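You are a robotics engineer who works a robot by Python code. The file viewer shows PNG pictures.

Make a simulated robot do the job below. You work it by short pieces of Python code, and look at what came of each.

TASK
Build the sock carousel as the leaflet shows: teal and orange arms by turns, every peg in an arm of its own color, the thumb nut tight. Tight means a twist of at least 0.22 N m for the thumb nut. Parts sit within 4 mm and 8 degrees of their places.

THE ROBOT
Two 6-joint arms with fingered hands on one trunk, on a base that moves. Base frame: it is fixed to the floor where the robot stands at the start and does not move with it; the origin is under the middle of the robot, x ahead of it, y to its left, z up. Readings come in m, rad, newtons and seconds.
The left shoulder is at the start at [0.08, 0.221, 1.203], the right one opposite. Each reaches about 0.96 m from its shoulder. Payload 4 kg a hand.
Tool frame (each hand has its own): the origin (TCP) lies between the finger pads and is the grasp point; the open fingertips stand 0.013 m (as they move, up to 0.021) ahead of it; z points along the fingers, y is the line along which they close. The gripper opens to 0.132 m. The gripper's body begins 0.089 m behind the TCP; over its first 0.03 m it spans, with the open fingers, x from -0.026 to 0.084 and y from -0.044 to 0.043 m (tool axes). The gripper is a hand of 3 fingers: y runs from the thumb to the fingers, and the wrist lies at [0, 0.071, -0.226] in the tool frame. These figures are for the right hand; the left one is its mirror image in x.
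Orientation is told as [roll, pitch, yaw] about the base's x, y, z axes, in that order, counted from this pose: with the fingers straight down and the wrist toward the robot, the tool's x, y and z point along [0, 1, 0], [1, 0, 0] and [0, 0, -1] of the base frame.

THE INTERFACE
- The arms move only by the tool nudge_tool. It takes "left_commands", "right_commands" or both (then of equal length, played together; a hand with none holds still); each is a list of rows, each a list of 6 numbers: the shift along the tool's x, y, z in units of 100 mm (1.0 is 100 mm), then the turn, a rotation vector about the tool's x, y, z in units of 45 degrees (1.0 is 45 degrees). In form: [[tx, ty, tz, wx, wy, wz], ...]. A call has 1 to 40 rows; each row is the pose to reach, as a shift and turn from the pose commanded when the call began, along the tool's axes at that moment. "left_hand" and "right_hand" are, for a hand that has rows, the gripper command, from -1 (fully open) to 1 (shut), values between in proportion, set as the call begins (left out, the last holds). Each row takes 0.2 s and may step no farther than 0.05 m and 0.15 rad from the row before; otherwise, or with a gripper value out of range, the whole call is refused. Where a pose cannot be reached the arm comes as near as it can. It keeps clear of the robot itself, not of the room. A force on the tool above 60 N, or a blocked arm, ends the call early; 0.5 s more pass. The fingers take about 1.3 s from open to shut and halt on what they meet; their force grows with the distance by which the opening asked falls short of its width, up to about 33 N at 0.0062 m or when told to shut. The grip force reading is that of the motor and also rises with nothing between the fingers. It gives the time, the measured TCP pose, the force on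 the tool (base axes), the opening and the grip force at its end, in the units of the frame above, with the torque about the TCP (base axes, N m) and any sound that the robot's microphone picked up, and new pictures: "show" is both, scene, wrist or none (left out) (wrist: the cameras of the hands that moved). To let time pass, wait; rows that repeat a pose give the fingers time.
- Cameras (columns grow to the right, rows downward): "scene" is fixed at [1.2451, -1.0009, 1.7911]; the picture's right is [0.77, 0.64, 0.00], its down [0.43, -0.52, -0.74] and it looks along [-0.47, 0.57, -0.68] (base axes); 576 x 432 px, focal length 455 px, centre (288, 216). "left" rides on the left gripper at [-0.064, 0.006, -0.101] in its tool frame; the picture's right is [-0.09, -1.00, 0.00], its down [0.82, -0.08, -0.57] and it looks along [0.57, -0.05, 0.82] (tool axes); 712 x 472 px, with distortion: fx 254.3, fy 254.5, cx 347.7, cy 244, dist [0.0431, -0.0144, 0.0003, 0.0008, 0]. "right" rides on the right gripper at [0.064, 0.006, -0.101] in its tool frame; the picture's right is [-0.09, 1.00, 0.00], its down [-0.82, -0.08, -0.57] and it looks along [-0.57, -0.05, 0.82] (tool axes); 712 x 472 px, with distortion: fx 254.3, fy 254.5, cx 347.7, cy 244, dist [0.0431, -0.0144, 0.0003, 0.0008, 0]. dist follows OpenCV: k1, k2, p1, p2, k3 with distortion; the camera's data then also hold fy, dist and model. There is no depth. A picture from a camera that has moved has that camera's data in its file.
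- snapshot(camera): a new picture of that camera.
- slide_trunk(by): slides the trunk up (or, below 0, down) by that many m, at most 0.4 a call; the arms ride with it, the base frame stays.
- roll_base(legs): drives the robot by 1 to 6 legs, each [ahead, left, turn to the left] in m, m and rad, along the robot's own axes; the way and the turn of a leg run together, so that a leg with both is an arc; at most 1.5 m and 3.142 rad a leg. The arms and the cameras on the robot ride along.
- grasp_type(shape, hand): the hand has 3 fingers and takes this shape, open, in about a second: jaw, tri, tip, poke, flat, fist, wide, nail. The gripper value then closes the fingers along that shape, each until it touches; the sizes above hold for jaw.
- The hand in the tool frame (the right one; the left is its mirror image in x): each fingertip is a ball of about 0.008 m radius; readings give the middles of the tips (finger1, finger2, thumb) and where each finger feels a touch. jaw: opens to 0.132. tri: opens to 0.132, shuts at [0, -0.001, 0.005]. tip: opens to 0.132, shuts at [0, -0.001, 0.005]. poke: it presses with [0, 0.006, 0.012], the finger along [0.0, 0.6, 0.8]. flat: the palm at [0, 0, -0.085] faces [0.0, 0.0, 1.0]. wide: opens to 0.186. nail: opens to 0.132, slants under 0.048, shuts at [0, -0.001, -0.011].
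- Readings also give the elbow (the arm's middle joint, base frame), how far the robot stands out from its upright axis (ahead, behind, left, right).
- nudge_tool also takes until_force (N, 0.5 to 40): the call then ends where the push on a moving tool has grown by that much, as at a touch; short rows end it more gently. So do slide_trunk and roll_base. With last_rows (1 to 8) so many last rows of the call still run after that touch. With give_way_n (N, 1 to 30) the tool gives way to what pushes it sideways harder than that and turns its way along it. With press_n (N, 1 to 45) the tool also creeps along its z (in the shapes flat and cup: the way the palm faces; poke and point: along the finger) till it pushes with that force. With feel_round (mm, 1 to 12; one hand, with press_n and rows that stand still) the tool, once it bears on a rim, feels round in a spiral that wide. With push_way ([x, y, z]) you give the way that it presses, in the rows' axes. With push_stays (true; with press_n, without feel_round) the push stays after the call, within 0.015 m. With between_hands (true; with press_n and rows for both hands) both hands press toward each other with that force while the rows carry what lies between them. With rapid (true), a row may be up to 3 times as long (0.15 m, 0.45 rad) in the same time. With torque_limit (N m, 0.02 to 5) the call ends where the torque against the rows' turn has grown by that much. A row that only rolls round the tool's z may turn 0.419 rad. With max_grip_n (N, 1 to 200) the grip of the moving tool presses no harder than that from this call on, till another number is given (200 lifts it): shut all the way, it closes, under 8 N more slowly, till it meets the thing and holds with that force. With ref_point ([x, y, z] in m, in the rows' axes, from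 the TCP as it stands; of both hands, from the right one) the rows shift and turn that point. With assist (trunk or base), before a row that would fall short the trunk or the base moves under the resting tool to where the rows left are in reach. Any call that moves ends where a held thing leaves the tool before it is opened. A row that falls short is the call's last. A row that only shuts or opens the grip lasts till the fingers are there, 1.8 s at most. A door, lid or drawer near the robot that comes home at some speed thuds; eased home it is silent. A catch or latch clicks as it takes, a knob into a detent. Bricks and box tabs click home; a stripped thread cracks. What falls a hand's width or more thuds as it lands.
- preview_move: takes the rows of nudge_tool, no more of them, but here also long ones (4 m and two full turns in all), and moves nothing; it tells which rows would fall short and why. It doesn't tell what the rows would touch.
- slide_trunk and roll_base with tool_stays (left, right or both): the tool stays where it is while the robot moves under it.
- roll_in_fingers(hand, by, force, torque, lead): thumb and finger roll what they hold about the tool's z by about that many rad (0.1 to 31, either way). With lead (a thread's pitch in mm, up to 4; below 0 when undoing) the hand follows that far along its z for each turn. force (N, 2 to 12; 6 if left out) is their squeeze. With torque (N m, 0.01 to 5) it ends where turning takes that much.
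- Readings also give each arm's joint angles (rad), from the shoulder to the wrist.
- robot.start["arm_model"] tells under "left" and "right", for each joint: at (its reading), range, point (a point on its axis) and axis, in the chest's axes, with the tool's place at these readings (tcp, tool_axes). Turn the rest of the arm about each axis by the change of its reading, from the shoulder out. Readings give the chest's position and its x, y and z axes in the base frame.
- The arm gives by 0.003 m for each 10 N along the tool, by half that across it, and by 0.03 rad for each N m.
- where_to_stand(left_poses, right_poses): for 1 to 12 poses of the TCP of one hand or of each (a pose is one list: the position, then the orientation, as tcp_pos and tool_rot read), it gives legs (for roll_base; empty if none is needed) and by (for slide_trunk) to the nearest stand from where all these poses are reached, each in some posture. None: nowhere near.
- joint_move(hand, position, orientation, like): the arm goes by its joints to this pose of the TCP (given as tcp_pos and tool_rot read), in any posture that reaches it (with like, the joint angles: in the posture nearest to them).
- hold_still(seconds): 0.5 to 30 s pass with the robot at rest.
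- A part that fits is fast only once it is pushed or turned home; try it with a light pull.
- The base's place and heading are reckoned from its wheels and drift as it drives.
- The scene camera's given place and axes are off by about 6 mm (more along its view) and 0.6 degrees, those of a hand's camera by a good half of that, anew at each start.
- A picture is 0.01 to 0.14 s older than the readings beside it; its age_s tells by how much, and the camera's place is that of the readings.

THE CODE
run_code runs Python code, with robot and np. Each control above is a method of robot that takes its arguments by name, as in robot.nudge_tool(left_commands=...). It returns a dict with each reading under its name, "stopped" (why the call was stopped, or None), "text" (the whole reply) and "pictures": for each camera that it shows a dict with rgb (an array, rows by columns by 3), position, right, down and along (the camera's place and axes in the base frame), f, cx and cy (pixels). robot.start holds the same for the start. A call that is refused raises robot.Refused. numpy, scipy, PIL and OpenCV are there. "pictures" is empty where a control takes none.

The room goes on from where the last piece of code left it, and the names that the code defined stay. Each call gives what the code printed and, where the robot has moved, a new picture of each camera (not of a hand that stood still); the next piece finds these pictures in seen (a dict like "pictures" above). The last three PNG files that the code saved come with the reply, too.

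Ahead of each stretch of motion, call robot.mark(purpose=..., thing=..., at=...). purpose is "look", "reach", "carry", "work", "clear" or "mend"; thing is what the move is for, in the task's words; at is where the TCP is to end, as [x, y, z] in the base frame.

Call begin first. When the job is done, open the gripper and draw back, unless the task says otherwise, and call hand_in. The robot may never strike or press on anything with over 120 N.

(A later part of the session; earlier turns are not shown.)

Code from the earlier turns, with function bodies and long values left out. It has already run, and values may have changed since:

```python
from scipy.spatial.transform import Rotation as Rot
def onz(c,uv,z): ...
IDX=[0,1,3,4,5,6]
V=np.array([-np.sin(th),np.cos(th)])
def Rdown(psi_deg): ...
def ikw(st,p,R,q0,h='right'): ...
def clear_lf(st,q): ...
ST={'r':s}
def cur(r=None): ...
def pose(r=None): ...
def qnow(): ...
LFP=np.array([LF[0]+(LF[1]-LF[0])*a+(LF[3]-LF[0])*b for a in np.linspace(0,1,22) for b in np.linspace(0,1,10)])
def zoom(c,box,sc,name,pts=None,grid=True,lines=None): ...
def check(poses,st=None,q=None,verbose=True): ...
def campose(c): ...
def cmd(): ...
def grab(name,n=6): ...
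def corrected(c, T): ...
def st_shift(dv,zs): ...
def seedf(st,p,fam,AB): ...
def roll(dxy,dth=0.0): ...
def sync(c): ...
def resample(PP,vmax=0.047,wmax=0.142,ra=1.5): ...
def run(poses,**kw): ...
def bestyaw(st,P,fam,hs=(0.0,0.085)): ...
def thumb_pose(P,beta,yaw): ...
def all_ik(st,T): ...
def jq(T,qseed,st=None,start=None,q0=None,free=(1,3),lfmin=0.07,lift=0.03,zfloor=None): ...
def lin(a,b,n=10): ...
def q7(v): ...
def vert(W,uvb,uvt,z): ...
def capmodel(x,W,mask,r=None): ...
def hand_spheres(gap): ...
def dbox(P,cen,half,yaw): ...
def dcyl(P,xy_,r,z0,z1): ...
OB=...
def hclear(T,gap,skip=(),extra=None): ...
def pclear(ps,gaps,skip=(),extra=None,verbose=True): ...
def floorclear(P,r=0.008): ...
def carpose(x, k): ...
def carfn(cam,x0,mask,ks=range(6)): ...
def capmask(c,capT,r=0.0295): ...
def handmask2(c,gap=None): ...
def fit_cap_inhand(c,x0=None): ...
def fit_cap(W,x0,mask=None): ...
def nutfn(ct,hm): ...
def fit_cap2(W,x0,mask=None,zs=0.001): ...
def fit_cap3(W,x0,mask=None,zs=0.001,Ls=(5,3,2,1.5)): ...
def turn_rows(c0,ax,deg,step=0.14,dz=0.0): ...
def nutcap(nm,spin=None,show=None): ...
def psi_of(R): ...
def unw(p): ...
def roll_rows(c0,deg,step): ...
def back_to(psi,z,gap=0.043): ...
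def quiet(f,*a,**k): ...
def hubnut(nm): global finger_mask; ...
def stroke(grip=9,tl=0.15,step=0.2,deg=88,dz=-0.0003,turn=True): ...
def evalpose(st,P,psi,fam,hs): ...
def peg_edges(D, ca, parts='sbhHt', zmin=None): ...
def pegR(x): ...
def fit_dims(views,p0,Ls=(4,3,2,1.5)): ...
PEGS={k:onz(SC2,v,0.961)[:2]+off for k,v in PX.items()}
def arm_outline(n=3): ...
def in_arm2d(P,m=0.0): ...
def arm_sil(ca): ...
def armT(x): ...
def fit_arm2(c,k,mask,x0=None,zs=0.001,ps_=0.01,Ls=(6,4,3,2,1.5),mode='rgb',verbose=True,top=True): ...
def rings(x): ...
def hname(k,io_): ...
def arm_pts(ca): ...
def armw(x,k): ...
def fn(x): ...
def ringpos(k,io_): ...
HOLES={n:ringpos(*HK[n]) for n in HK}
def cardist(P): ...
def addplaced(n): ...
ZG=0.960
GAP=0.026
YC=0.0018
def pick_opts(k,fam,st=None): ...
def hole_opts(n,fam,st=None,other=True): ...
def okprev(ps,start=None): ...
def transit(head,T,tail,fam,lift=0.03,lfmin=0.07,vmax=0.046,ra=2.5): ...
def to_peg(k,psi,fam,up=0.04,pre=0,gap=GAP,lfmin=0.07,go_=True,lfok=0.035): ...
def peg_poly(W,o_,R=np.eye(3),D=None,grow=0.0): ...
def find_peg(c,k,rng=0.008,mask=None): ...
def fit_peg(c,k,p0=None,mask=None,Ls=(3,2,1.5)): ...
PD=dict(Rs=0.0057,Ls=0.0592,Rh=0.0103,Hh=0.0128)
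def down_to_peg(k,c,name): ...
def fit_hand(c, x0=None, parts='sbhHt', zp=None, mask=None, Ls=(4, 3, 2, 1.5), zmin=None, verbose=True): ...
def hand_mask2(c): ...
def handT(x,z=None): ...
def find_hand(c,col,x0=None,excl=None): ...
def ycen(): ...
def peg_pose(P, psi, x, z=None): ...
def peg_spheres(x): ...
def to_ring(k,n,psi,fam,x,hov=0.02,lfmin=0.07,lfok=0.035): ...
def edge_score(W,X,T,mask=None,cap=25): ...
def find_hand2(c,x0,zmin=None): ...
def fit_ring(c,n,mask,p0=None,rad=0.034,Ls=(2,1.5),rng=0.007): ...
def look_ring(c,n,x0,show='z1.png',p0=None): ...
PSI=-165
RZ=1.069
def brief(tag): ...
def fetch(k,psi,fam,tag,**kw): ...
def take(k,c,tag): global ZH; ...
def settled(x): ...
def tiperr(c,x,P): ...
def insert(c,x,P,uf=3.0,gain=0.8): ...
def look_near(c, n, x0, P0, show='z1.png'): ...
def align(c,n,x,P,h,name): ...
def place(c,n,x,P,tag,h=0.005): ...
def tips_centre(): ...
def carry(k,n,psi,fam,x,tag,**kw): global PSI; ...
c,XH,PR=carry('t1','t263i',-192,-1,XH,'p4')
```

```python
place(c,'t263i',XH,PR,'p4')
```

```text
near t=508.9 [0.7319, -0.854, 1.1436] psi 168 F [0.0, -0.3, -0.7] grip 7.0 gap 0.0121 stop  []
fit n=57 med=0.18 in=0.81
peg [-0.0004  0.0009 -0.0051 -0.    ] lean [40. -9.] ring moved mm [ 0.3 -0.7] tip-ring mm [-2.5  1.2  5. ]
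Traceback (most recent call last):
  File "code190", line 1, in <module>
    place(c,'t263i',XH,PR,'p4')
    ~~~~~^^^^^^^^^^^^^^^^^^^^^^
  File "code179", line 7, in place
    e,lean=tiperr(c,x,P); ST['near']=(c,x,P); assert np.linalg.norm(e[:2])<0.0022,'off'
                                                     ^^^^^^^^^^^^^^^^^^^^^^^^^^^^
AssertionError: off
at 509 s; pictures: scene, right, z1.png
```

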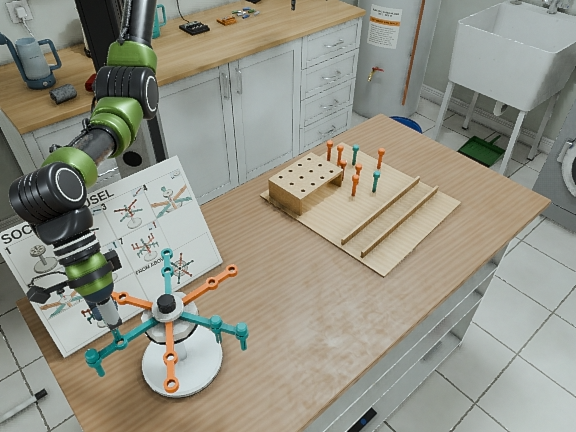

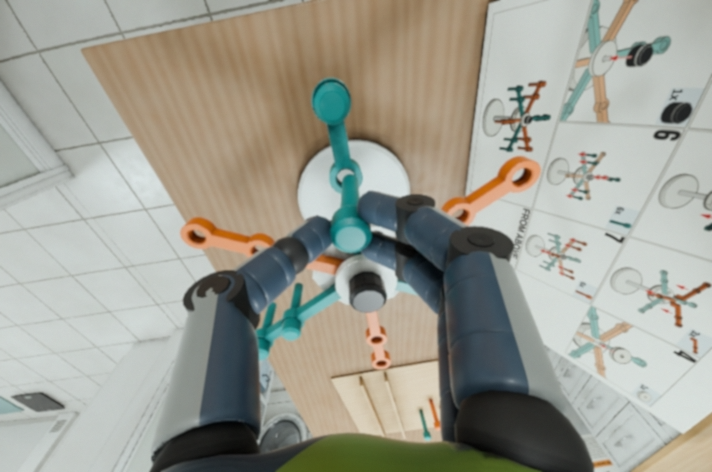

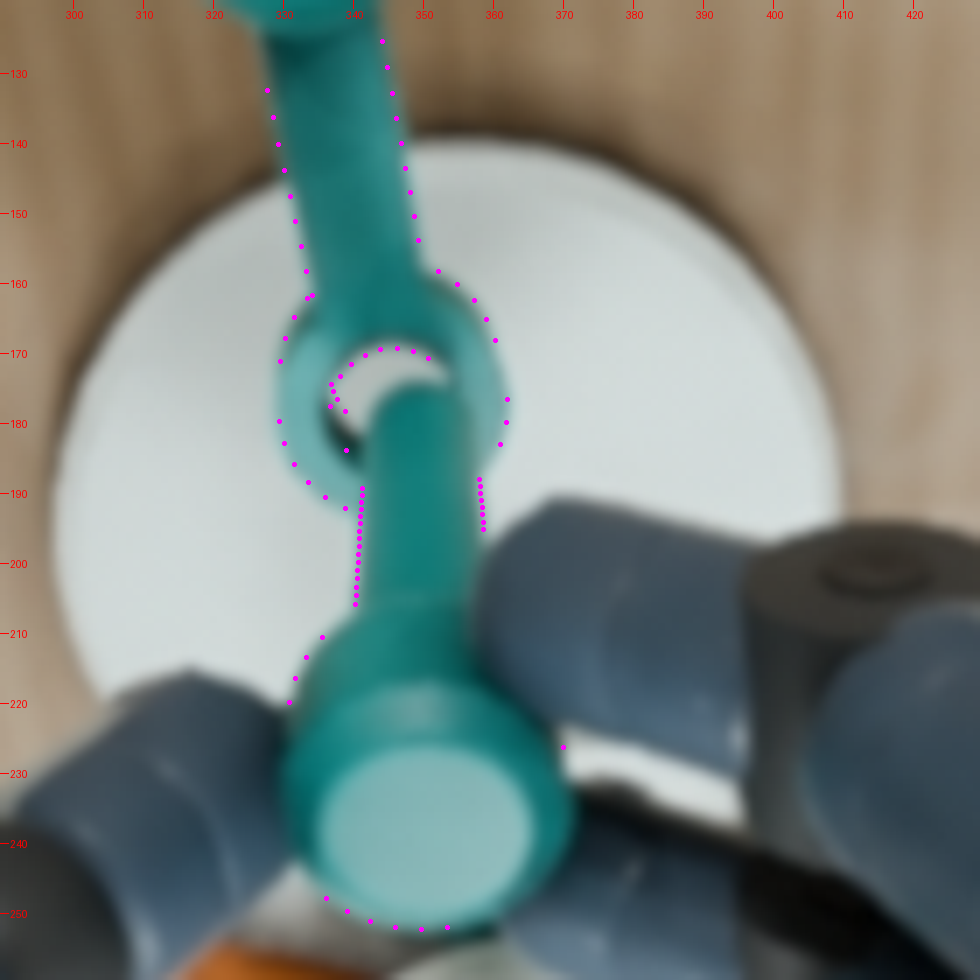

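```python
def insert2(c,x,P,uf=3.0,gain=0.9):
    # straightens the peg and centres its tip during the first rows, then goes down
    c0=cmd(); o_,R=handT(x); tip=c['tcp'][0]+c['tcp'][1]@(o_+R@[0,0,-PD['Ls']]); h=tip[2]-P[2]; L=h+PD['Ls']
    T=corrected(c,peg_pose(np.r_[tip[:2]+gain*(P-tip)[:2],tip[2]],PSI,x))
    dr=Rot.from_matrix(T[1]@c0[1].T).as_rotvec(); d=T[0]-c0[0]
    zs=[0.0005,0.0012]
    while zs[-1]<h-0.0065: zs.append(zs[-1]+0.005)
    zs+=[max(h-0.0015,zs[-1]+0.0005),h+0.001,h+0.004]
    while zs[-1]<L-0.008: zs.append(zs[-1]+0.005)
    while zs[-1]<L+0.002: zs.append(zs[-1]+0.002)
    ps=[(c0[0]+d*min(1,(i+1)/2)+[0,0,-z],Rot.from_rotvec(dr*min(1,(i+1)/2)).as_matrix()@c0[1]) for i,z in enumerate(zs)]
    print('shift mm',(d*1e3).round(1),'turn',dr.round(3))
    r=quiet(run,ps,until_force=uf); brief('insert'); und=(pose()[0]+pose()[1]@o_)[2]
    print('head underside above ring mm %.1f'%((und-P[2])*1e3)); return und-P[2]
c,x,P=ST['near']; xa=x.copy(); xa[2]=0.75*x[2]+0.25*0.0337
dz=insert2(c,xa,P); c=grab('p4s'); zoom(c,(280,150,420,280),7,'z2.png')
assert dz<0.0035
HOLES['t263i']=np.r_[P[:2],RZ]; addplaced('t263i')
```

```text
shift mm [-0.4 -0.5  0.1] turn [-0.007 -0.03  -0.   ]
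insert t=513.0 [0.7318, -0.8536, 1.0799] psi 168 F [-0.1, -0.2, 1.4] grip 6.8 gap 0.014 stop  []
head underside above ring mm -1.7
at 513 s; pictures: scene, right, z2.png
```

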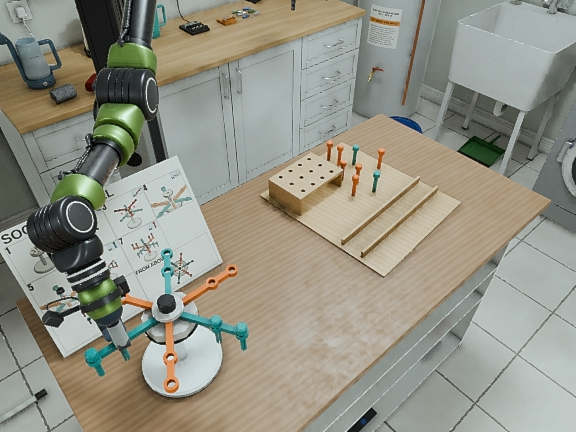

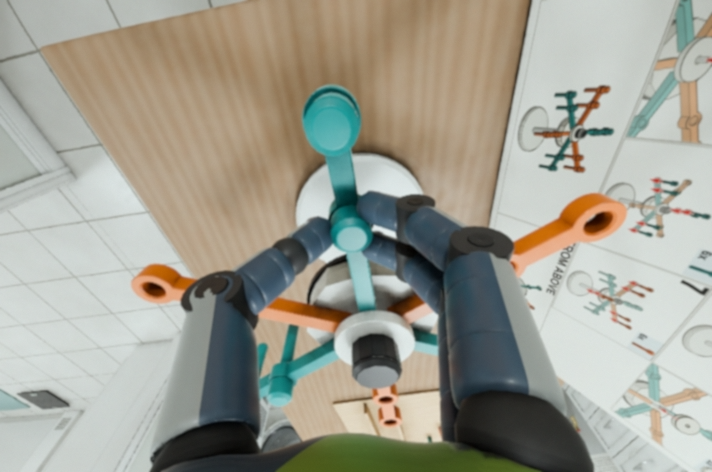

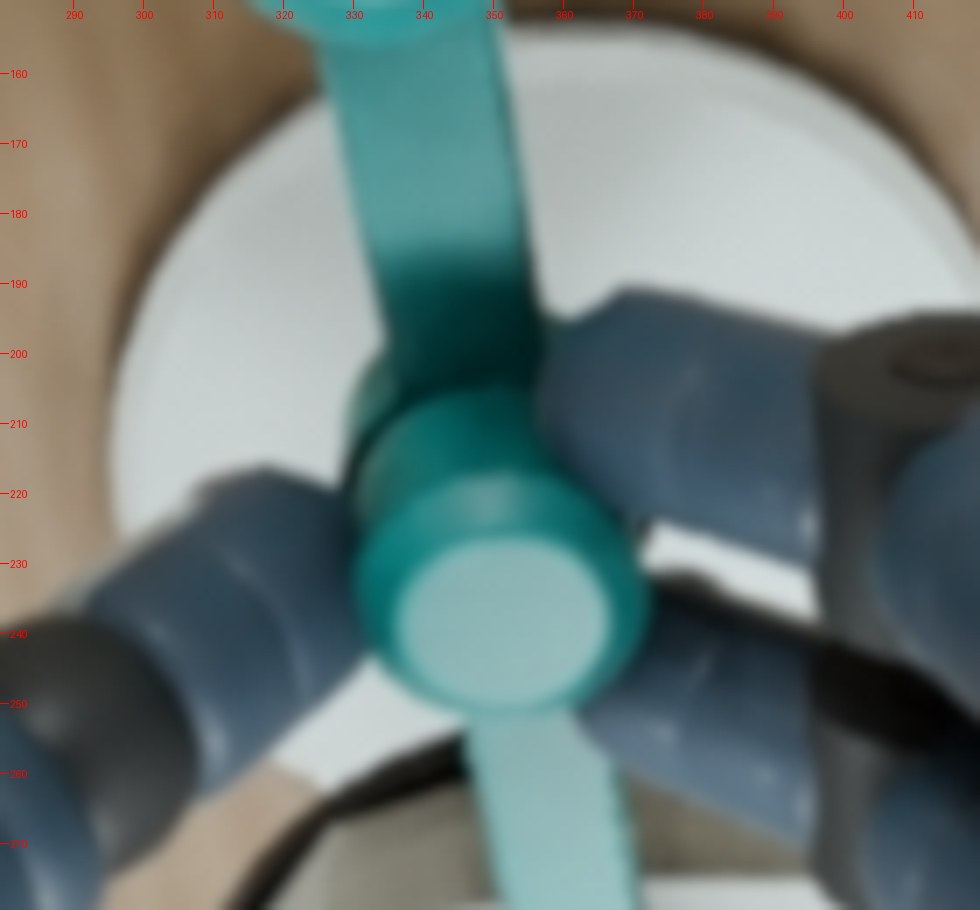

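```python
print('V',V, 'chest',ST['r']['chest position'],ST['r']['robot x, y, heading'],ST['r']['trunk travel left (down, up)'])
for dv in (0.0,0.05,0.10):
    st=st_shift(dv,0.013) if False else None
```

```text
V [0.1564 0.9877] chest [0.0721, -0.2193, 1.5691] [0.0706, -0.2211, 0.755] [-0.822, 0.018]
at 513 s; pictures: none, as the robot has not moved
```

```python
for dv,zs in ((0.0,1.585),(0.05,1.585),(0.10,1.585),(0.15,1.585)):
    st=st_shift(dv,zs); print('--- dv',dv,zs)
    for n in ('t143i','t143o','o203i','o203o','o83i','o83o','o323i','o323o'): hole_opts(n,1,st)
    for k in ('t0','t2','o0','o1','o2','o3','o4','o5'): pick_opts(k,1,st)
```

```text
b4 | 40(100) m0.19 q4 0.93 lf92 nb2 | 50(110) m0.19 q4 1.01 lf80 nb2 | 60(120) m0.18 q4 1.08 lf69 nb3 | 70(130) m0.17 q4 1.15 lf60 nb6 | 80(140) m0.16 q4 1.20 lf53 nb10 | 90(150) m0.14 q4 1.24 lf47 nb14 | 100(160) m0.12 q4 1.27 lf43 nb18
o83i 51(90) m0.07 q4 0.99 lf110 nb2 | 61(100) m0.16 q4 1.07 lf98 nb2 | 71(110) m0.24 q4 1.14 lf88 nb3 | 81(120) m0.33 q4 1.20 lf79 nb6 | 91(130) m0.40 q4 1.26 lf71 nb4 | 101(140) m0.47 q4 1.30 lf63 nb2 | 111(150) m0.36 q4 1.34 lf57 nb2 | 121(160) m0.20 q4 1.37 lf51 nb4
o83o 65(100) m0.12 q4 1.20 lf92 nb4 | 75(110) m0.21 q4 1.26 lf85 nb1 | 85(120) m0.29 q4 1.32 lf77 nb1 | 95(130) m0.36 q4 1.37 lf71 nb3 | 105(140) m0.43 q4 1.41 lf65 nb6 | 115(150) m0.35 q4 1.45 lf59 nb10 | 125(160) m0.19 q4 1.47 lf54 nb15
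o323i 
o323o 
t0 135(90) m0.16 o1 24 | 145(100) m0.26 o1 20 | 155(110) m0.36 o1 16 | 165(120) m0.46 o1 12 | 175(130) m0.55 o1 8 | 185(140) m0.64 o1 5 | 195(150) m0.46 o1 3 | 205(160) m0.27 o1 3
t2 109(80) m0.14 o4 30 | 119(90) m0.23 o4 25 | 129(100) m0.33 o4 21 | 139(110) m0.42 o4 17 | 149(120) m0.52 o4 14 | 159(130) m0.61 o4 13 | 169(140) m0.65 o4 13 | 179(150) m0.47 o4 15 | 189(160) m0.28 o4 15
o0 139(90) m0.09 o1 9 | 149(100) m0.20 o1 4 | 159(110) m0.30 o1 -1 | 169(120) m0.40 o1 -3 | 179(130) m0.50 o1 -4 | 189(140) m0.60 o1 -3 | 199(150) m0.46 o1 0 | 209(160) m0.27 o1 4
o1 135(90) m0.11 o0 -0 | 145(100) m0.22 o0 -3 | 155(110) m0.32 o0 -3 | 165(120) m0.42 o0 -2 | 175(130) m0.52 o0 1 | 185(140) m0.61 o0 -0 | 195(150) m0.46 o0 -3 | 205(160) m0.27 o0 -3
o2 122(80) m0.19 t0 53 | 132(90) m0.27 t0 49 | 142(100) m0.37 t0 44 | 152(110) m0.46 t0 40 | 162(120) m0.55 t0 36 | 172(130) m0.64 t0 33 | 182(140) m0.67 t0 31 | 192(150) m0.48 t0 31 | 202(160) m0.28 t0 33
o3 124(90) m0.12 rack -5 | 134(100) m0.22 rack -2 | 144(110) m0.32 rack 2 | 154(120) m0.42 rack 5 | 164(130) m0.52 rack 5 | 174(140) m0.61 rack 1 | 184(150) m0.46 rack -2 | 194(160) m0.27 rack -5
o4 122(90) m0.16 o5 8 | 132(100) m0.26 o5 12 | 142(110) m0.36 o3 9 | 152(120) m0.46 o3 5 | 162(130) m0.55 o3 2 | 172(140) m0.64 o3 1 | 182(150) m0.46 o3 2 | 192(160) m0.27 o3 4
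o5 116(90) m0.15 o4 10 | 126(100) m0.25 o4 8 | 136(110) m0.35 o4 8 | 146(120) m0.45 o4 10 | 156(130) m0.55 o4 13 | 166(140) m0.63 o4 16 | 176(150) m0.46 rack 20 | 186(160) m0.27 rack 19
--- dv 0.1 1.585
t143i 48(100) m0.15 q4 1.12 lf78 nb25 | 58(110) m0.23 q4 1.18 lf69 nb21 | 68(120) m0.31 q4 1.25 lf61 nb17 | 78(130) m0.31 q4 1.30 lf54 nb13 | 88(140) m0.29 q4 1.34 lf47 nb9 | 98(150) m0.28 q4 1.38 lf42 nb5 | 108(160) m0.20 q4 1.40 lf37 nb3
t143o 47(100) m0.07 q4 1.35 lf49 nb21 | 57(110) m0.16 q4 1.41 lf44 nb25 | 67(120) m0.24 q4 1.46 lf39 nb29 | 77(130) m0.30 q4 1.50 lf35 nb26 | 87(140) m0.28 q4 1.54 lf31 nb21 | 97(150) m0.26 q4 1.57 lf29 nb16 | 107(160) m0.18 q4 1.60 lf27 nb11
o203i 42(100) m0.21 q4 0.45 lf142 nb4 | 52(110) m0.21 q4 0.64 lf134 nb8 | 62(120) m0.20 q4 0.76 lf117 nb13 | 72(130) m0.19 q4 0.85 lf102 nb18 | 82(140) m0.18 q4 0.93 lf91 nb23 | 92(150) m0.16 q4 0.98 lf82 nb27 | 102(160) m0.14 q4 1.02 lf75 nb28
o203o 38(100) m0.14 q4 0.55 lf107 nb3 | 48(110) m0.13 q4 0.70 lf107 nb2 | 58(120) m0.13 q4 0.81 lf101 nb3 | 68(130) m0.12 q4 0.90 lf89 nb5 | 78(140) m0.10 q4 0.97 lf78 nb9 | 88(150) m0.09 q4 1.02 lf70 nb13 | 98(160) m0.07 q4 1.05 lf65 nb17
o83i 47(90) m0.13 q4 0.79 lf145 nb3 | 57(100) m0.21 q4 0.89 lf130 nb2 | 67(110) m0.29 q4 0.98 lf118 nb3 | 77(120) m0.37 q4 1.05 lf107 nb5 | 87(130) m0.45 q4 1.12 lf98 nb5 | 97(140) m0.44 q4 1.17 lf89 nb3 | 107(150) m0.38 q4 1.21 lf82 nb2 | 117(160) m0.21 q4 1.24 lf75 nb3
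o83o 51(90) m0.07 q4 0.99 lf130 nb9 | 61(100) m0.16 q4 1.07 lf120 nb5 | 71(110) m0.24 q4 1.14 lf112 nb2 | 81(120) m0.33 q4 1.21 lf104 nb1 | 91(130) m0.40 q4 1.26 lf97 nb2 | 101(140) m0.47 q4 1.31 lf90 nb4 | 111(150) m0.36 q4 1.34 lf83 nb8 | 121(160) m0.20 q4 1.37 lf77 nb13
o323i 
o323o 
t0 131(90) m0.12 o1 25 | 141(100) m0.22 o1 21 | 151(110) m0.33 o1 18 | 161(120) m0.43 o1 14 | 171(130) m0.53 o1 10 | 181(140) m0.61 o1 6 | 191(150) m0.46 o1 4 | 201(160) m0.27 o1 3
t2 105(80) m0.10 o4 31 | 115(90) m0.19 o4 27 | 125(100) m0.29 o4 23 | 135(110) m0.39 o4 19 | 145(120) m0.48 o4 16 | 155(130) m0.58 o4 13 | 165(140) m0.64 o4 13 | 175(150) m0.46 o4 14 | 185(160) m0.27 o4 16
o0 145(100) m0.17 o1 6 | 155(110) m0.28 o1 1 | 165(120) m0.39 o1 -2 | 175(130) m0.49 o1 -4 | 185(140) m0.51 o1 -4 | 195(150) m0.48 o1 -1 | 205(160) m0.28 o1 3
o1 131(90) m0.08 o0 1 | 141(100) m0.19 o0 -2 | 151(110) m0.29 o0 -3 | 161(120) m0.40 o0 -3 | 171(130) m0.50 o0 -1 | 181(140) m0.59 o0 1 | 191(150) m0.47 o0 -2 | 201(160) m0.27 o0 -3
o2 119(80) m0.12 t0 54 | 129(90) m0.21 t0 50 | 139(100) m0.31 t0 46 | 149(110) m0.41 t0 41 | 159(120) m0.50 t0 37 | 169(130) m0.59 t0 34 | 179(140) m0.65 t0 31 | 189(150) m0.47 t0 31 | 199(160) m0.27 t0 32
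o3 119(90) m0.09 rack -6 | 129(100) m0.19 rack -4 | 139(110) m0.30 rack -0 | 149(120) m0.40 rack 3 | 159(130) m0.50 rack 7 | 169(140) m0.60 rack 3 | 179(150) m0.46 rack -1 | 189(160) m0.27 rack -3
o4 118(90) m0.13 o5 7 | 128(100) m0.23 o5 10 | 138(110) m0.33 o3 11 | 148(120) m0.43 o3 7 | 158(130) m0.53 o3 3 | 168(140) m0.62 o3 1 | 178(150) m0.46 o3 1 | 188(160) m0.27 o3 3
o5 111(90) m0.12 o4 12 | 121(100) m0.23 o4 9 | 131(110) m0.33 o4 8 | 141(120) m0.43 o4 9 | 151(130) m0.53 o4 11 | 161(140) m0.62 o4 14 | 171(150) m0.46 o4 19 | 181(160) m0.27 rack 19
--- dv 0.15 1.585
t143i 35(90) m0.13 q4 0.79 lf122 nb29 | 45(100) m0.21 q4 0.89 lf109 nb26 | 55(110) m0.26 q4 0.98 lf97 nb22 | 65(120) m0.25 q4 1.05 lf87 nb18 | 75(130) m0.24 q4 1.12 lf78 nb15 | 85(140) m0.23 q4 1.17 lf70 nb11 | 95(150) m0.21 q4 1.21 lf63 nb7 | 105(160) m0.19 q4 1.24 lf57 nb3
t143o 43(100) m0.13 q4 1.18 lf72 nb20 | 53(110) m0.21 q4 1.24 lf65 nb24 | 63(120) m0.24 q4 1.30 lf59 nb28 | 73(130) m0.23 q4 1.35 lf54 nb27 | 83(140) m0.21 q4 1.39 lf50 nb23 | 93(150) m0.19 q4 1.43 lf47 nb18 | 103(160) m0.17 q4 1.45 lf44 nb13
o203i 69(130) m0.14 q4 0.35 lf142 nb17 | 79(140) m0.13 q4 0.55 lf134 nb22 | 89(150) m0.11 q4 0.65 lf119 nb26 | 99(160) m0.09 q4 0.72 lf109 nb29
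o203o 65(130) m0.07 q4 0.45 lf107 nb5
o83i 43(90) m0.21 q4 0.41 lf196 nb4 | 53(100) m0.28 q4 0.62 lf171 nb2 | 63(110) m0.36 q4 0.75 lf154 nb2 | 73(120) m0.40 q4 0.85 lf139 nb4 | 83(130) m0.39 q4 0.93 lf128 nb6 | 93(140) m0.38 q4 1.00 lf117 nb3 | 103(150) m0.36 q4 1.05 lf109 nb2 | 113(160) m0.22 q4 1.08 lf101 nb2
o83o 47(90) m0.13 q4 0.79 lf163 nb11 | 57(100) m0.21 q4 0.89 lf151 nb7 | 67(110) m0.29 q4 0.98 lf141 nb3 | 77(120) m0.37 q4 1.06 lf132 nb1 | 87(130) m0.45 q4 1.12 lf124 nb1 | 97(140) m0.44 q4 1.17 lf116 nb3 | 107(150) m0.38 q4 1.21 lf108 nb7 | 117(160) m0.21 q4 1.24 lf101 nb11
o323i 
o323o 
t0 126(90) m0.09 o1 27 | 136(100) m0.20 o1 23 | 146(110) m0.30 o1 19 | 156(120) m0.41 o1 16 | 166(130) m0.51 o1 12 | 176(140) m0.60 o1 7 | 186(150) m0.46 o1 5 | 196(160) m0.27 o1 3
t2 110(90) m0.16 o4 29 | 120(100) m0.26 o4 25 | 130(110) m0.36 o4 21 | 140(120) m0.46 o4 17 | 150(130) m0.55 o4 14 | 160(140) m0.64 o4 13 | 170(150) m0.46 o4 13 | 180(160) m0.27 o4 15
o0 140(100) m0.15 o1 8 | 150(110) m0.27 o1 3 | 160(120) m0.38 o1 -1 | 170(130) m0.44 o1 -3 | 180(140) m0.42 o1 -4 | 190(150) m0.40 o1 -3 | 200(160) m0.30 o1 0
o1 135(100) m0.17 o0 -0 | 145(110) m0.28 o0 -3 | 155(120) m0.38 o0 -3 | 165(130) m0.49 o0 -2 | 175(140) m0.50 o0 1 | 185(150) m0.48 o0 -1 | 195(160) m0.28 o0 -3
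o2 125(90) m0.17 t0 52 | 135(100) m0.27 t0 48 | 145(110) m0.37 t0 43 | 155(120) m0.46 t0 39 | 165(130) m0.56 t0 35 | 175(140) m0.64 t0 32 | 185(150) m0.46 t0 31 | 195(160) m0.27 t0 31
o3 123(100) m0.18 rack -5 | 133(110) m0.28 rack -3 | 143(120) m0.39 rack 1 | 153(130) m0.49 rack 5 | 163(140) m0.54 rack 5 | 173(150) m0.47 rack 1 | 183(160) m0.28 rack -2
o4 112(90) m0.10 o5 7 | 122(100) m0.21 o5 8 | 132(110) m0.31 o5 12 | 142(120) m0.41 o3 9 | 152(130) m0.51 o3 5 | 162(140) m0.60 o3 2 | 172(150) m0.46 o3 1 | 182(160) m0.27 o3 2
o5 105(90) m0.11 o4 10 | 115(100) m0.21 o4 10 | 125(110) m0.31 o4 8 | 135(120) m0.41 o4 8 | 145(130) m0.51 o4 9 | 155(140) m0.60 o4 12 | 165(150) m0.46 o4 16 | 175(160) m0.27 rack 20
at 513 s; pictures: none, as the robot has not moved
```

```python
for dv,zs in ((0.125,1.569),(0.14,1.569),(0.125,1.585)):
    st=st_shift(dv,zs); print('--- dv',dv,zs)
    for n in ('t143i','t143o','o203i','o203o','o83i','o83o'): hole_opts(n,1,st)
print(LFP.min(0),LFP.max(0))
```

```text
--- dv 0.125 1.569
t143i 36(90) m0.06 q4 0.98 lf92 nb29 | 46(100) m0.15 q4 1.06 lf82 nb26 | 56(110) m0.23 q4 1.13 lf72 nb22 | 66(120) m0.29 q4 1.20 lf64 nb18 | 76(130) m0.28 q4 1.25 lf57 nb14 | 86(140) m0.26 q4 1.30 lf49 nb10 | 96(150) m0.24 q4 1.34 lf43 nb6 | 106(160) m0.19 q4 1.36 lf38 nb3
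t143o 45(100) m0.07 q4 1.31 lf52 nb20 | 55(110) m0.15 q4 1.37 lf47 nb24 | 65(120) m0.23 q4 1.42 lf41 nb28 | 75(130) m0.26 q4 1.47 lf36 nb27 | 85(140) m0.24 q4 1.51 lf32 nb22 | 95(150) m0.23 q4 1.54 lf29 nb17 | 105(160) m0.18 q4 1.56 lf26 nb12
o203i 50(110) m0.18 q4 0.45 lf142 nb8 | 60(120) m0.17 q4 0.63 lf128 nb12 | 70(130) m0.16 q4 0.75 lf111 nb17 | 80(140) m0.15 q4 0.83 lf97 nb22 | 90(150) m0.14 q4 0.89 lf87 nb27 | 100(160) m0.12 q4 0.94 lf79 nb28
o203o 46(110) m0.11 q4 0.53 lf107 nb2 | 56(120) m0.10 q4 0.68 lf107 nb2 | 66(130) m0.09 q4 0.79 lf96 nb5 | 76(140) m0.08 q4 0.87 lf84 nb9 | 86(150) m0.07 q4 0.93 lf75 nb13
o83i 45(90) m0.13 q4 0.72 lf153 nb3 | 55(100) m0.22 q4 0.84 lf137 nb2 | 65(110) m0.30 q4 0.93 lf124 nb2 | 75(120) m0.37 q4 1.01 lf113 nb4 | 85(130) m0.42 q4 1.08 lf103 nb5 | 95(140) m0.41 q4 1.13 lf94 nb3 | 105(150) m0.38 q4 1.18 lf86 nb2 | 115(160) m0.21 q4 1.21 lf79 nb2
o83o 49(90) m0.07 q4 0.95 lf136 nb10 | 59(100) m0.16 q4 1.04 lf126 nb6 | 69(110) m0.24 q4 1.11 lf118 nb3 | 79(120) m0.32 q4 1.18 lf110 nb1 | 89(130) m0.39 q4 1.23 lf103 nb1 | 99(140) m0.46 q4 1.28 lf96 nb4 | 109(150) m0.36 q4 1.32 lf89 nb7 | 119(160) m0.20 q4 1.35 lf82 nb12
--- dv 0.14 1.569
t143i 35(90) m0.09 q4 0.90 lf103 nb29 | 45(100) m0.17 q4 0.99 lf91 nb26 | 55(110) m0.25 q4 1.07 lf81 nb22 | 65(120) m0.27 q4 1.14 lf72 nb18 | 75(130) m0.26 q4 1.20 lf64 nb14 | 85(140) m0.24 q4 1.25 lf56 nb10 | 95(150) m0.23 q4 1.29 lf50 nb6 | 105(160) m0.20 q4 1.31 lf44 nb3
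t143o 44(100) m0.09 q4 1.26 lf59 nb20 | 54(110) m0.17 q4 1.32 lf53 nb24 | 64(120) m0.25 q4 1.37 lf47 nb28 | 74(130) m0.24 q4 1.42 lf42 nb27 | 84(140) m0.22 q4 1.46 lf38 nb23 | 94(150) m0.21 q4 1.49 lf35 nb18 | 104(160) m0.18 q4 1.52 lf32 nb13
o203i 60(120) m0.16 q4 0.45 lf142 nb12 | 70(130) m0.15 q4 0.62 lf126 nb17 | 80(140) m0.14 q4 0.73 lf110 nb22 | 90(150) m0.12 q4 0.80 lf98 nb26 | 100(160) m0.10 q4 0.85 lf90 nb29
o203o 56(120) m0.09 q4 0.52 lf107 nb2 | 66(130) m0.08 q4 0.67 lf107 nb5 | 76(140) m0.07 q4 0.76 lf96 nb8
o83i 34(80) m0.08 q4 0.42 lf190 nb7 | 44(90) m0.16 q4 0.62 lf167 nb3 | 54(100) m0.24 q4 0.76 lf149 nb2 | 64(110) m0.32 q4 0.86 lf135 nb2 | 74(120) m0.39 q4 0.95 lf122 nb4 | 84(130) m0.40 q4 1.02 lf112 nb6 | 94(140) m0.39 q4 1.08 lf103 nb3 | 104(150) m0.37 q4 1.13 lf94 nb2 | 114(160) m0.21 q4 1.16 lf87 nb2
o83o 47(90) m0.09 q4 0.90 lf146 nb11 | 57(100) m0.17 q4 0.98 lf136 nb6 | 67(110) m0.25 q4 1.06 lf127 nb3 | 77(120) m0.33 q4 1.13 lf118 nb1 | 87(130) m0.41 q4 1.19 lf111 nb1 | 97(140) m0.45 q4 1.24 lf103 nb3 | 107(150) m0.36 q4 1.28 lf97 nb7 | 117(160) m0.20 q4 1.31 lf90 nb11
--- dv 0.125 1.585
t143i 36(90) m0.09 q4 0.93 lf104 nb29 | 46(100) m0.18 q4 1.01 lf92 nb26 | 56(110) m0.26 q4 1.09 lf82 nb22 | 66(120) m0.29 q4 1.16 lf74 nb18 | 76(130) m0.28 q4 1.21 lf65 nb14 | 86(140) m0.26 q4 1.26 lf58 nb10 | 96(150) m0.24 q4 1.30 lf52 nb6 | 106(160) m0.20 q4 1.33 lf46 nb3
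t143o 45(100) m0.10 q4 1.27 lf60 nb20 | 55(110) m0.18 q4 1.33 lf54 nb24 | 65(120) m0.27 q4 1.38 lf49 nb28 | 75(130) m0.26 q4 1.43 lf44 nb27 | 85(140) m0.24 q4 1.47 lf41 nb22 | 95(150) m0.23 q4 1.50 lf38 nb17 | 105(160) m0.19 q4 1.53 lf35 nb12
o203i 60(120) m0.17 q4 0.54 lf142 nb12 | 70(130) m0.16 q4 0.68 lf123 nb17 | 80(140) m0.15 q4 0.77 lf109 nb22 | 90(150) m0.14 q4 0.84 lf98 nb27 | 100(160) m0.12 q4 0.88 lf90 nb28
o203o 46(110) m0.11 q4 0.40 lf107 nb2 | 56(120) m0.10 q4 0.60 lf107 nb2 | 66(130) m0.09 q4 0.73 lf107 nb5 | 76(140) m0.08 q4 0.81 lf95 nb9 | 86(150) m0.06 q4 0.88 lf86 nb13
o83i 35(80) m0.09 q4 0.47 lf188 nb6 | 45(90) m0.16 q4 0.65 lf167 nb3 | 55(100) m0.24 q4 0.78 lf149 nb2 | 65(110) m0.32 q4 0.88 lf135 nb2 | 75(120) m0.40 q4 0.96 lf123 nb4 | 85(130) m0.42 q4 1.03 lf112 nb5 | 95(140) m0.41 q4 1.09 lf103 nb3 | 105(150) m0.39 q4 1.14 lf95 nb2 | 115(160) m0.22 q4 1.17 lf88 nb2
o83o 49(90) m0.10 q4 0.90 lf146 nb10 | 59(100) m0.18 q4 0.99 lf136 nb6 | 69(110) m0.27 q4 1.07 lf126 nb3 | 79(120) m0.35 q4 1.14 lf118 nb1 | 89(130) m0.42 q4 1.19 lf110 nb1 | 99(140) m0.48 q4 1.24 lf103 nb4 | 109(150) m0.37 q4 1.28 lf96 nb7 | 119(160) m0.20 q4 1.31 lf89 nb12
[ 0.393  -0.9171  0.895 ] [ 0.605 -0.473  1.16 ]
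at 513 s; pictures: none, as the robot has not moved
```

```python
DV=0.125; st0=cur(); st1=st_shift(DV,st0[0][2])
psi=120; R=Rdown(psi); G=np.r_[PEGS['t2'],ZG]-R@[0,YC,0]; sh3=np.r_[DV*V,0]
c0=cmd()
full=[c0]+transit([(c0[0]+[0,0,0.05],c0[1])],(G+[0,0,0.075]-sh3,R),[(G+[0,0,0.035]-sh3,R)],1,lift=0.06,lfmin=0.09)
print(len(full)); q=qnow()
for i,T in enumerate(full):
    q,e=ikw(st0,*T,q); a=hclear(T,GAP)[0]; b=hclear((T[0]+sh3,T[1]),GAP)[0]
    if i%2==0: print(i,T[0].round(3),'psi %.0f'%psi_of(T[1]),'tilt %.2f'%np.arccos(-T[1][2,2]),q[IDX].round(2),'lf %.0f %.0f'%(clear_lf(st0,q)*1e3,clear_lf(st1,q)*1e3),a[0],'%.0f'%(a[1]*1e3),b[0],'%.0f'%(b[1]*1e3))
from PIL import Image
Image.fromarray(robot.snapshot(camera='left')['pictures']['left']['rgb']).save('z3.png')
```

```text
45
0 [ 0.732 -0.855  1.079] psi 168 tilt 0.00 [ 1.69  0.81  0.78  0.5  -1.08  2.3 ] lf 106 106 car 3 car -12
2 [ 0.732 -0.855  1.115] psi 168 tilt 0.00 [ 1.69  0.8   0.9   0.47 -1.18  2.36] lf 111 111 pt263i 21 car 3
4 [ 0.751 -0.845  1.129] psi 179 tilt 0.15 [ 1.62  0.79  0.97  0.41 -1.24  2.2 ] lf 112 115 pt263i 33 car 19
6 [ 0.776 -0.832  1.134] psi -168 tilt 0.32 [ 1.55  0.77  1.    0.36 -1.26  2.  ] lf 109 119 pt263i 43 car 35
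8 [ 0.804 -0.817  1.141] psi -156 tilt 0.47 [ 1.48  0.75  1.04  0.3  -1.29  1.8 ] lf 105 125 car 55 pt23i 45
10 [ 0.834 -0.796  1.15 ] psi -145 tilt 0.62 [ 1.41  0.73  1.08  0.24 -1.32  1.61] lf 101 132 car 67 pt23o 52
12 [ 0.865 -0.769  1.16 ] psi -133 tilt 0.75 [ 1.34  0.7   1.13  0.19 -1.34  1.41] lf 95 141 pt23o 68 pt23o 74
14 [ 0.896 -0.736  1.17 ] psi -121 tilt 0.88 [ 1.26  0.68  1.17  0.13 -1.37  1.2 ] lf 90 151 pt23o 66 pt23o 100
16 [ 0.924 -0.695  1.179] psi -108 tilt 0.98 [ 1.19  0.65  1.22  0.07 -1.39  1.  ] lf 87 161 pt23o 77 pt23o 139
18 [ 0.949 -0.647  1.185] psi -92 tilt 1.06 [ 1.12  0.61  1.27  0.01 -1.42  0.8 ] lf 86 171 pt23o 105 pt23o 187
20 [ 0.967 -0.594  1.187] psi -70 tilt 1.11 [ 1.04  0.58  1.32 -0.05 -1.45  0.59] lf 87 182 pt23o 144 pt23o 240
22 [ 0.979 -0.536  1.186] psi -42 tilt 1.14 [ 0.97  0.54  1.37 -0.11 -1.47  0.39] lf 91 193 pt23o 187 table 268
24 [ 0.983 -0.477  1.18 ] psi -10 tilt 1.14 [ 0.9   0.5   1.41 -0.17 -1.5   0.18] lf 96 205 car 211 table 263
26 [ 0.979 -0.417  1.17 ] psi 17 tilt 1.10 [ 0.82  0.47  1.45 -0.23 -1.53 -0.03] lf 103 216 car 232 tray 249
28 [ 0.967 -0.36   1.155] psi 37 tilt 1.04 [ 0.74  0.44  1.48 -0.29 -1.55 -0.24] lf 112 227 table 245 tray 238
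30 [ 0.948 -0.306  1.138] psi 52 tilt 0.95 [ 0.67  0.41  1.5  -0.35 -1.58 -0.45] lf 121 237 tray 229 tray 223
32 [ 0.922 -0.259  1.118] psi 64 tilt 0.83 [ 0.59  0.39  1.51 -0.41 -1.61 -0.66] lf 130 248 tray 206 tray 205
34 [ 0.891 -0.219  1.097] psi 76 tilt 0.69 [ 0.52  0.37  1.52 -0.47 -1.63 -0.87] lf 140 258 tray 187 o5 183
36 [ 0.856 -0.186  1.077] psi 86 tilt 0.54 [ 0.44  0.35  1.51 -0.53 -1.66 -1.08] lf 150 268 tray 169 t2 143
38 [ 0.819 -0.161  1.059] psi 97 tilt 0.37 [ 0.37  0.34  1.5  -0.59 -1.69 -1.28] lf 160 277 o5 131 t2 99
40 [ 0.78  -0.144  1.044] psi 108 tilt 0.19 [ 0.29  0.33  1.48 -0.65 -1.72 -1.49] lf 169 287 o5 93 t2 70
42 [ 0.745 -0.134  1.031] psi 120 tilt 0.00 [ 0.22  0.33  1.44 -0.71 -1.73 -1.69] lf 179 296 o5 68 t2 57
44 [ 0.743 -0.134  0.995] psi 120 tilt 0.00 [ 0.22  0.32  1.35 -0.7  -1.66 -1.62] lf 178 295 o5 40 t2 23
at 513 s; pictures: z3.png
```

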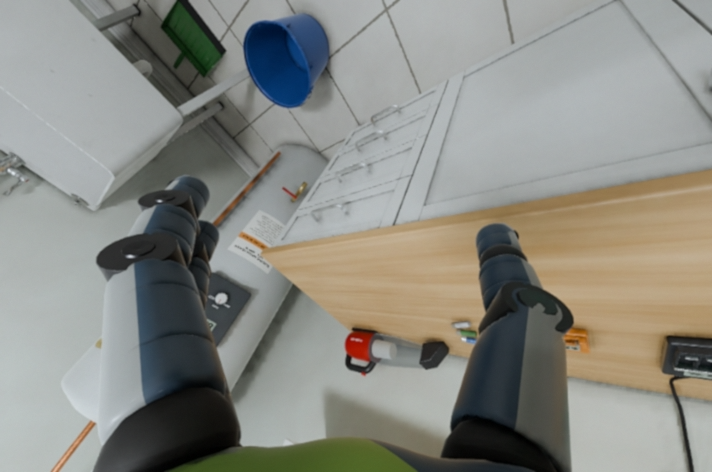

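```python
cl_=robot.snapshot(camera='left')['pictures']['left']; cs_=robot.snapshot(camera='scene')['pictures']['scene']
for uv in ((263,251),(430,222),(711,171)): print(uv,np.round(onz(cl_,uv,0.90),3))
for uv in ((363,10),(160,75)): print('scene',uv,np.round(onz(cs_,uv,0.90),3))
print(ST['r']['stands out'])
```

```text
(263, 251) [-0.133  1.252  0.9  ]
(430, 222) [-0.205  0.758  0.9  ]
(711, 171) [-0.24   0.501  0.9  ]
scene (363, 10) [-0.153  1.357  0.9  ]
scene (160, 75) [-0.385  0.089  0.9  ]
[0.616, 0.29, 0.705, 0.972]
at 513 s; pictures: none, as the robot has not moved
```

```python
A=full[:23]+[full[22]]
assert okprev(A)
robot.mark(purpose='reach',thing='teal peg',at=[float(v) for v in G])
quiet(run,A,gap=GAP); brief('mid')
r=roll(DV*V); print(r['robot x, y, heading'],r['stopped'])
c0=cmd(); PP,qs=quiet(jq,(G+[0,0,0.075],R),seedf(cur(),G,1,'B'),lift=0.03,free=(1,3))
ps=resample(PP+lin(PP[-1],(G+[0,0,0.035],R)),vmax=0.046,ra=2.5)
cl=pclear(ps,(GAP,),verbose=False); print(len(ps),min(cl,key=lambda kv:kv[1])); em,mm,lf,q=check(ps)
assert min(v for _,v in cl)>0.012 and lf>0.05 and len(ps)<=40 and okprev(ps)
quiet(run,ps); brief('hover')
def look_peg(k,tag):
    c=grab(tag+'h'); quiet(sync,c); p=fit_peg(c,k); print('peg',p.round(4),'vs map mm',((p-PEGS[k])*1e3).round(1)); 
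    zoom(c,(270,120,430,270),6,'z2.png',pts=ST['used']); assert len(ST['used'])>35 and np.linalg.norm(p-PEGS[k])<0.0115
    ST['dpeg']=p-PEGS[k]; PEGS[k]=p; return c
c=look_peg('t2','p5')
```

```text
mid t=519.4 [0.9788, -0.5362, 1.1855] psi -42 F [0.1, 0.1, -0.2] grip 0.1 gap 0.0265 stop  []
t=521.4 stop=None tcp=[0.9979, -0.414, 1.1849] rot=[0.143, -1.135, -0.731] F=[0.9, -0.7, 0.1] M=[-0.05, -0.01, -0.02] gap=0.0265 grip=0.1 base=[0.0892, -0.094, 0.76] chest=[0.0918, -0.0957, 1.57] q=[0.976, 0.541, 0.0, 1.367, -0.108, -1.475, 0.384]
   read-cmd mm [-1.5 -9.5 -0.9]
[0.0892, -0.094, 0.76] None
24 ('t2', np.float64(0.02699293560576077))
check n=24 err=0.0000 margin=0.27 leaflet=0.197 dq=0.11 qend=[ 0.22  0.32  1.36 -0.7  -1.66 -1.63]
hover t=527.5 [0.7652, -0.0173, 0.997] psi 119 F [-0.4, -0.1, 0.7] grip 0.0 gap 0.0265 stop  []
fit n=52 med=0.16 in=0.98
peg [ 0.7581 -0.0053] vs map mm [-3.1  3.5]
at 527 s; pictures: scene, right, left, z2.png
```

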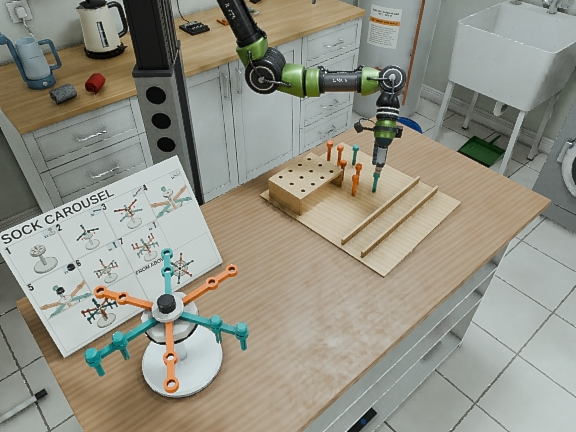

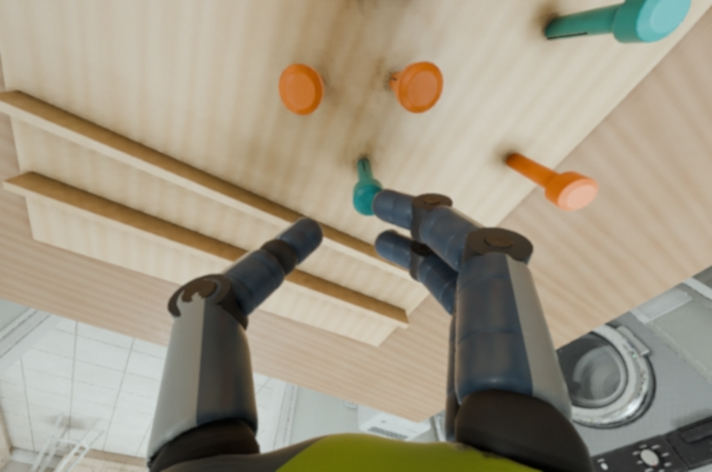

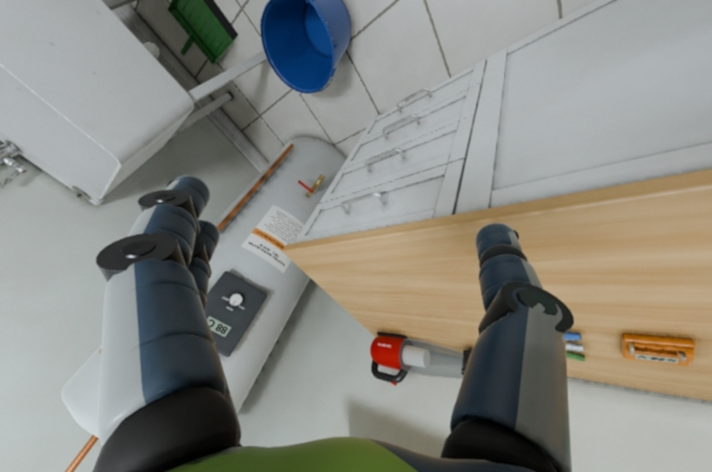

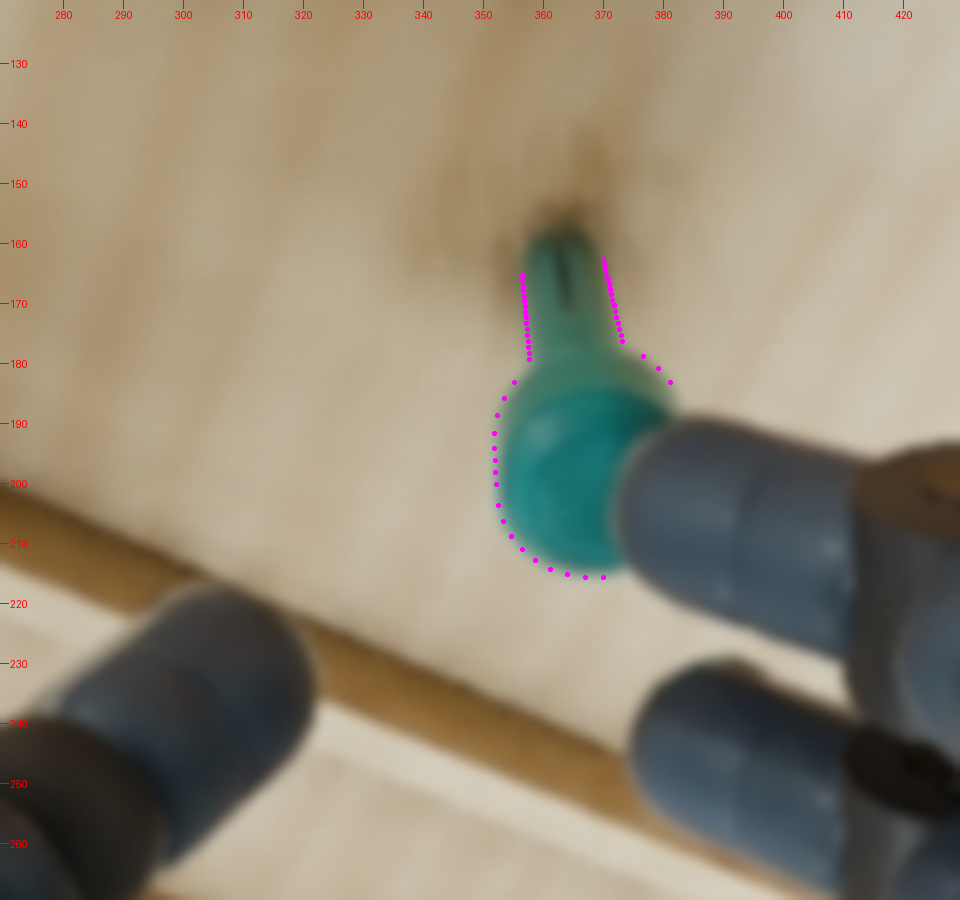

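```python
print(cmd()[0].round(4),c['read'][0],campose(c)[0].round(4))
U=[]
for k in ('o2','o4','o5','t0'):
    p=fit_peg(c,k); print(k,p.round(4),((p-PEGS[k])*1e3).round(1)); U.append(ST['used'])
zoom(c,(260,0,712,230),2.5,'z2.png',pts=np.concatenate(U))
```

```text
[ 0.7643 -0.0166  0.9973] [ 0.7652 -0.0173  0.997 ] [ 0.7633 -0.0158  0.9976]
fit n=66 med=0.13 in=0.95
o2 [0.7052 0.1045] [-3.5 -1.1]
fit n=64 med=0.28 in=0.72
o4 [ 0.6969 -0.0097] [-2.4  3.8]
fit n=33 med=0.15 in=0.91
o5 [ 0.7211 -0.0615] [2.8 4.8]
fit n=49 med=0.19 in=0.96
t0 [0.6332 0.0662] [-1.3 -2.3]
at 527 s; pictures: z2.png
```

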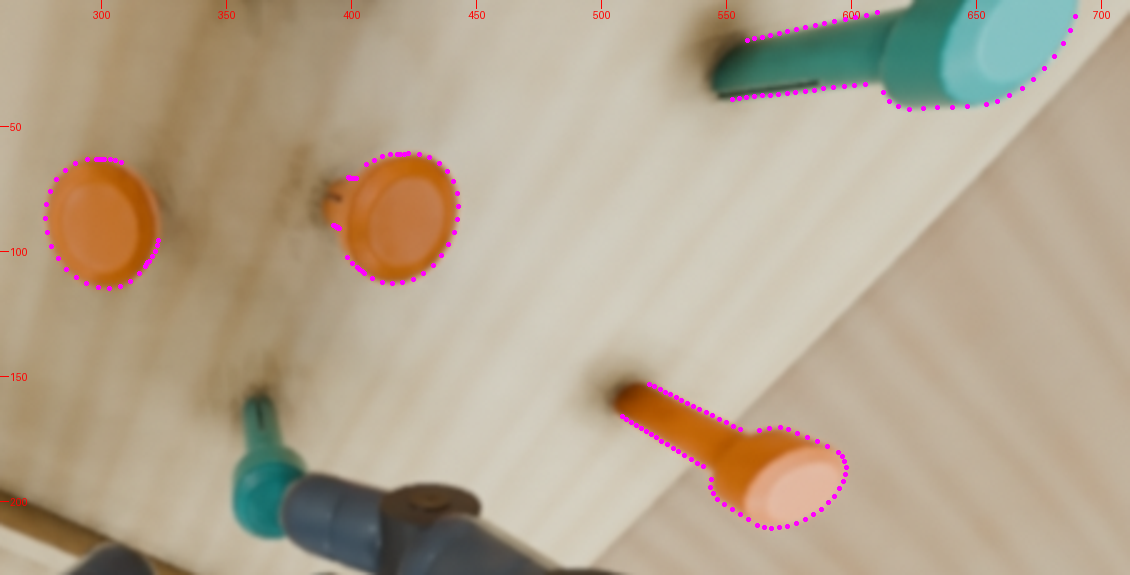

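```python
for k in ('o2','o4','o5','t0'): PEGS[k]=quiet(fit_peg,c,k)
XH=take('t2',c,'p5'); print(tips_centre())
```

```text
Traceback (most recent call last):
  File "code175", line 14, in take
    c2,e=down_to_peg(k,c,tag+'g'); assert np.linalg.norm(e)<0.004
         ~~~~~~~~~~~^^^^^^^^^^^^^
  File "code167", line 8, in down_to_peg
    cl=hclear(T,GAP,skip=(k,))[0]; assert cl[1]>0.003,cl
       ~~~~~~^^^^^^^^^^^^^^^^^
  File "code116", line 29, in hclear
    d={k:(f(P)-S[:,3]).min() for k,f in OB.items() if k not in skip}; return sorted(d.items(),key=lambda kv:kv[1])
          ~^^^
  File "code116", line 19, in <lambda>
    OB={'table':lambda P:dbox(P,np.r_[0.94*U+(-0.3)*V,0.381],np.array([0.5,1.0,0.5]),-9),
                                      ~~~~^~
TypeError: can't multiply sequence by non-int of type 'float'
at 527 s; pictures: none, as the robot has not moved
```

```python
U=np.array([V[1],-V[0]])
import dis,types
def gl(code):
    out=set(i.argval for i in dis.get_instructions(code) if i.opname in('LOAD_GLOBAL',))
    for k_ in code.co_consts:
        if isinstance(k_,types.CodeType): out|=gl(k_)
    return out
def closure_globals(names):
    seen_=set(); data={}; todo=list(names)
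    while todo:
        n_=todo.pop()
        if isinstance(n_,str):
            if n_ in seen_ or n_ not in globals(): continue
            seen_.add(n_); o=globals()[n_]
        else: o=n_
        if isinstance(o,types.FunctionType) and o.__globals__ is globals():
            for g_ in gl(o.__code__):
                todo.append(g_)
                if g_ in globals() and not callable(globals()[g_]) and not isinstance(globals()[g_],types.ModuleType): data.setdefault(g_,[]).append(o.__name__)
    return data
print(closure_globals(['fetch','take','carry','place','roll','slide','pick_opts','hole_opts','insert2','look_peg']+list(OB.values())))
```

```text
{'HOLES': ['<lambda>', '<lambda>', '<lambda>', '<lambda>', 'cardist', 'hole_opts', 'place', 'fit_ring', 'addplaced', 'to_ring', 'look_ring'], 'AL': ['cardist', 'fit_ring'], 'HUB': ['cardist'], 'LFP': ['<lambda>', 'clear_lf'], 'PEGS': ['<lambda>', '<lambda>', '<lambda>', '<lambda>', '<lambda>', '<lambda>', '<lambda>', '<lambda>', 'look_peg', 'find_peg', 'pick_opts', 'down_to_peg', 'fetch', 'to_peg'], 'ctr': ['<lambda>'], 'U': ['<lambda>'], 'V': ['<lambda>'], 'ST': ['look_peg', 'cmd', 'grab', 'cur', 'qnow', 'pose', 'sync', 'handmask2', 'edgefit', 'run', 'run', 'upd', 'brief', 'slide', 'roll', 'place', 'look_near', 'tips_centre', 'look_ring', 'take', 'down_to_peg', 'ycen', 'fetch'], 'CR0': ['campose'], 'CP0': ['campose'], 'VIEWS': ['grab'], 'robot': ['grab', 'run', 'slide', 'roll', 'to_ring', 'okprev', 'to_peg'], 'B0': ['rpy2R'], 'GAP': ['fit_peg', 'find_peg', 'hole_opts', 'pick_opts', 'down_to_peg'], 'PD': ['fit_peg', 'find_peg', 'peg_poly', 'insert2', 'peg_pose', 'look_near', 'tiperr', 'insert', 'to_ring', 'peg_spheres', 'fit_hand', 'find_hand2', 'take'], 'HE': ['toolcam', 'wcam'], 'GAM': ['measure'], 'PSI': ['insert2', 'align'],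 'IDX': ['check', 'ik', 'fk', 'margin', 'jq'], 'MD': ['ik', 'fk', 'margin', 'hole_opts', 'seed', 'pick_opts'], 'LOG': ['upd'], 's': ['upd', 'brief'], 'FL': ['handT'], 'ZH': ['handT', 'fit_hand', 'take'], 'YC': ['hole_opts', 'pick_opts', 'to_peg'], 'ZG': ['pick_opts', 'down_to_peg', 'to_peg'], 'OB': ['hclear', 'addplaced', 'to_ring'], 'RZ': ['place', 'fit_ring'], 'PLACED': ['look_near', 'addplaced', 'look_ring'], 'AYAW': ['fit_ring'], 'AD': ['fit_ring', 'arm_pts', 'arm_sil', 'in_arm2d'], 'ASC': ['fit_ring'], 'HK': ['fit_ring'], 'AOX': ['arm_pts', 'arm_sil'], 'AOT': ['arm_pts', 'arm_sil']}
at 527 s; pictures: none, as the robot has not moved
```

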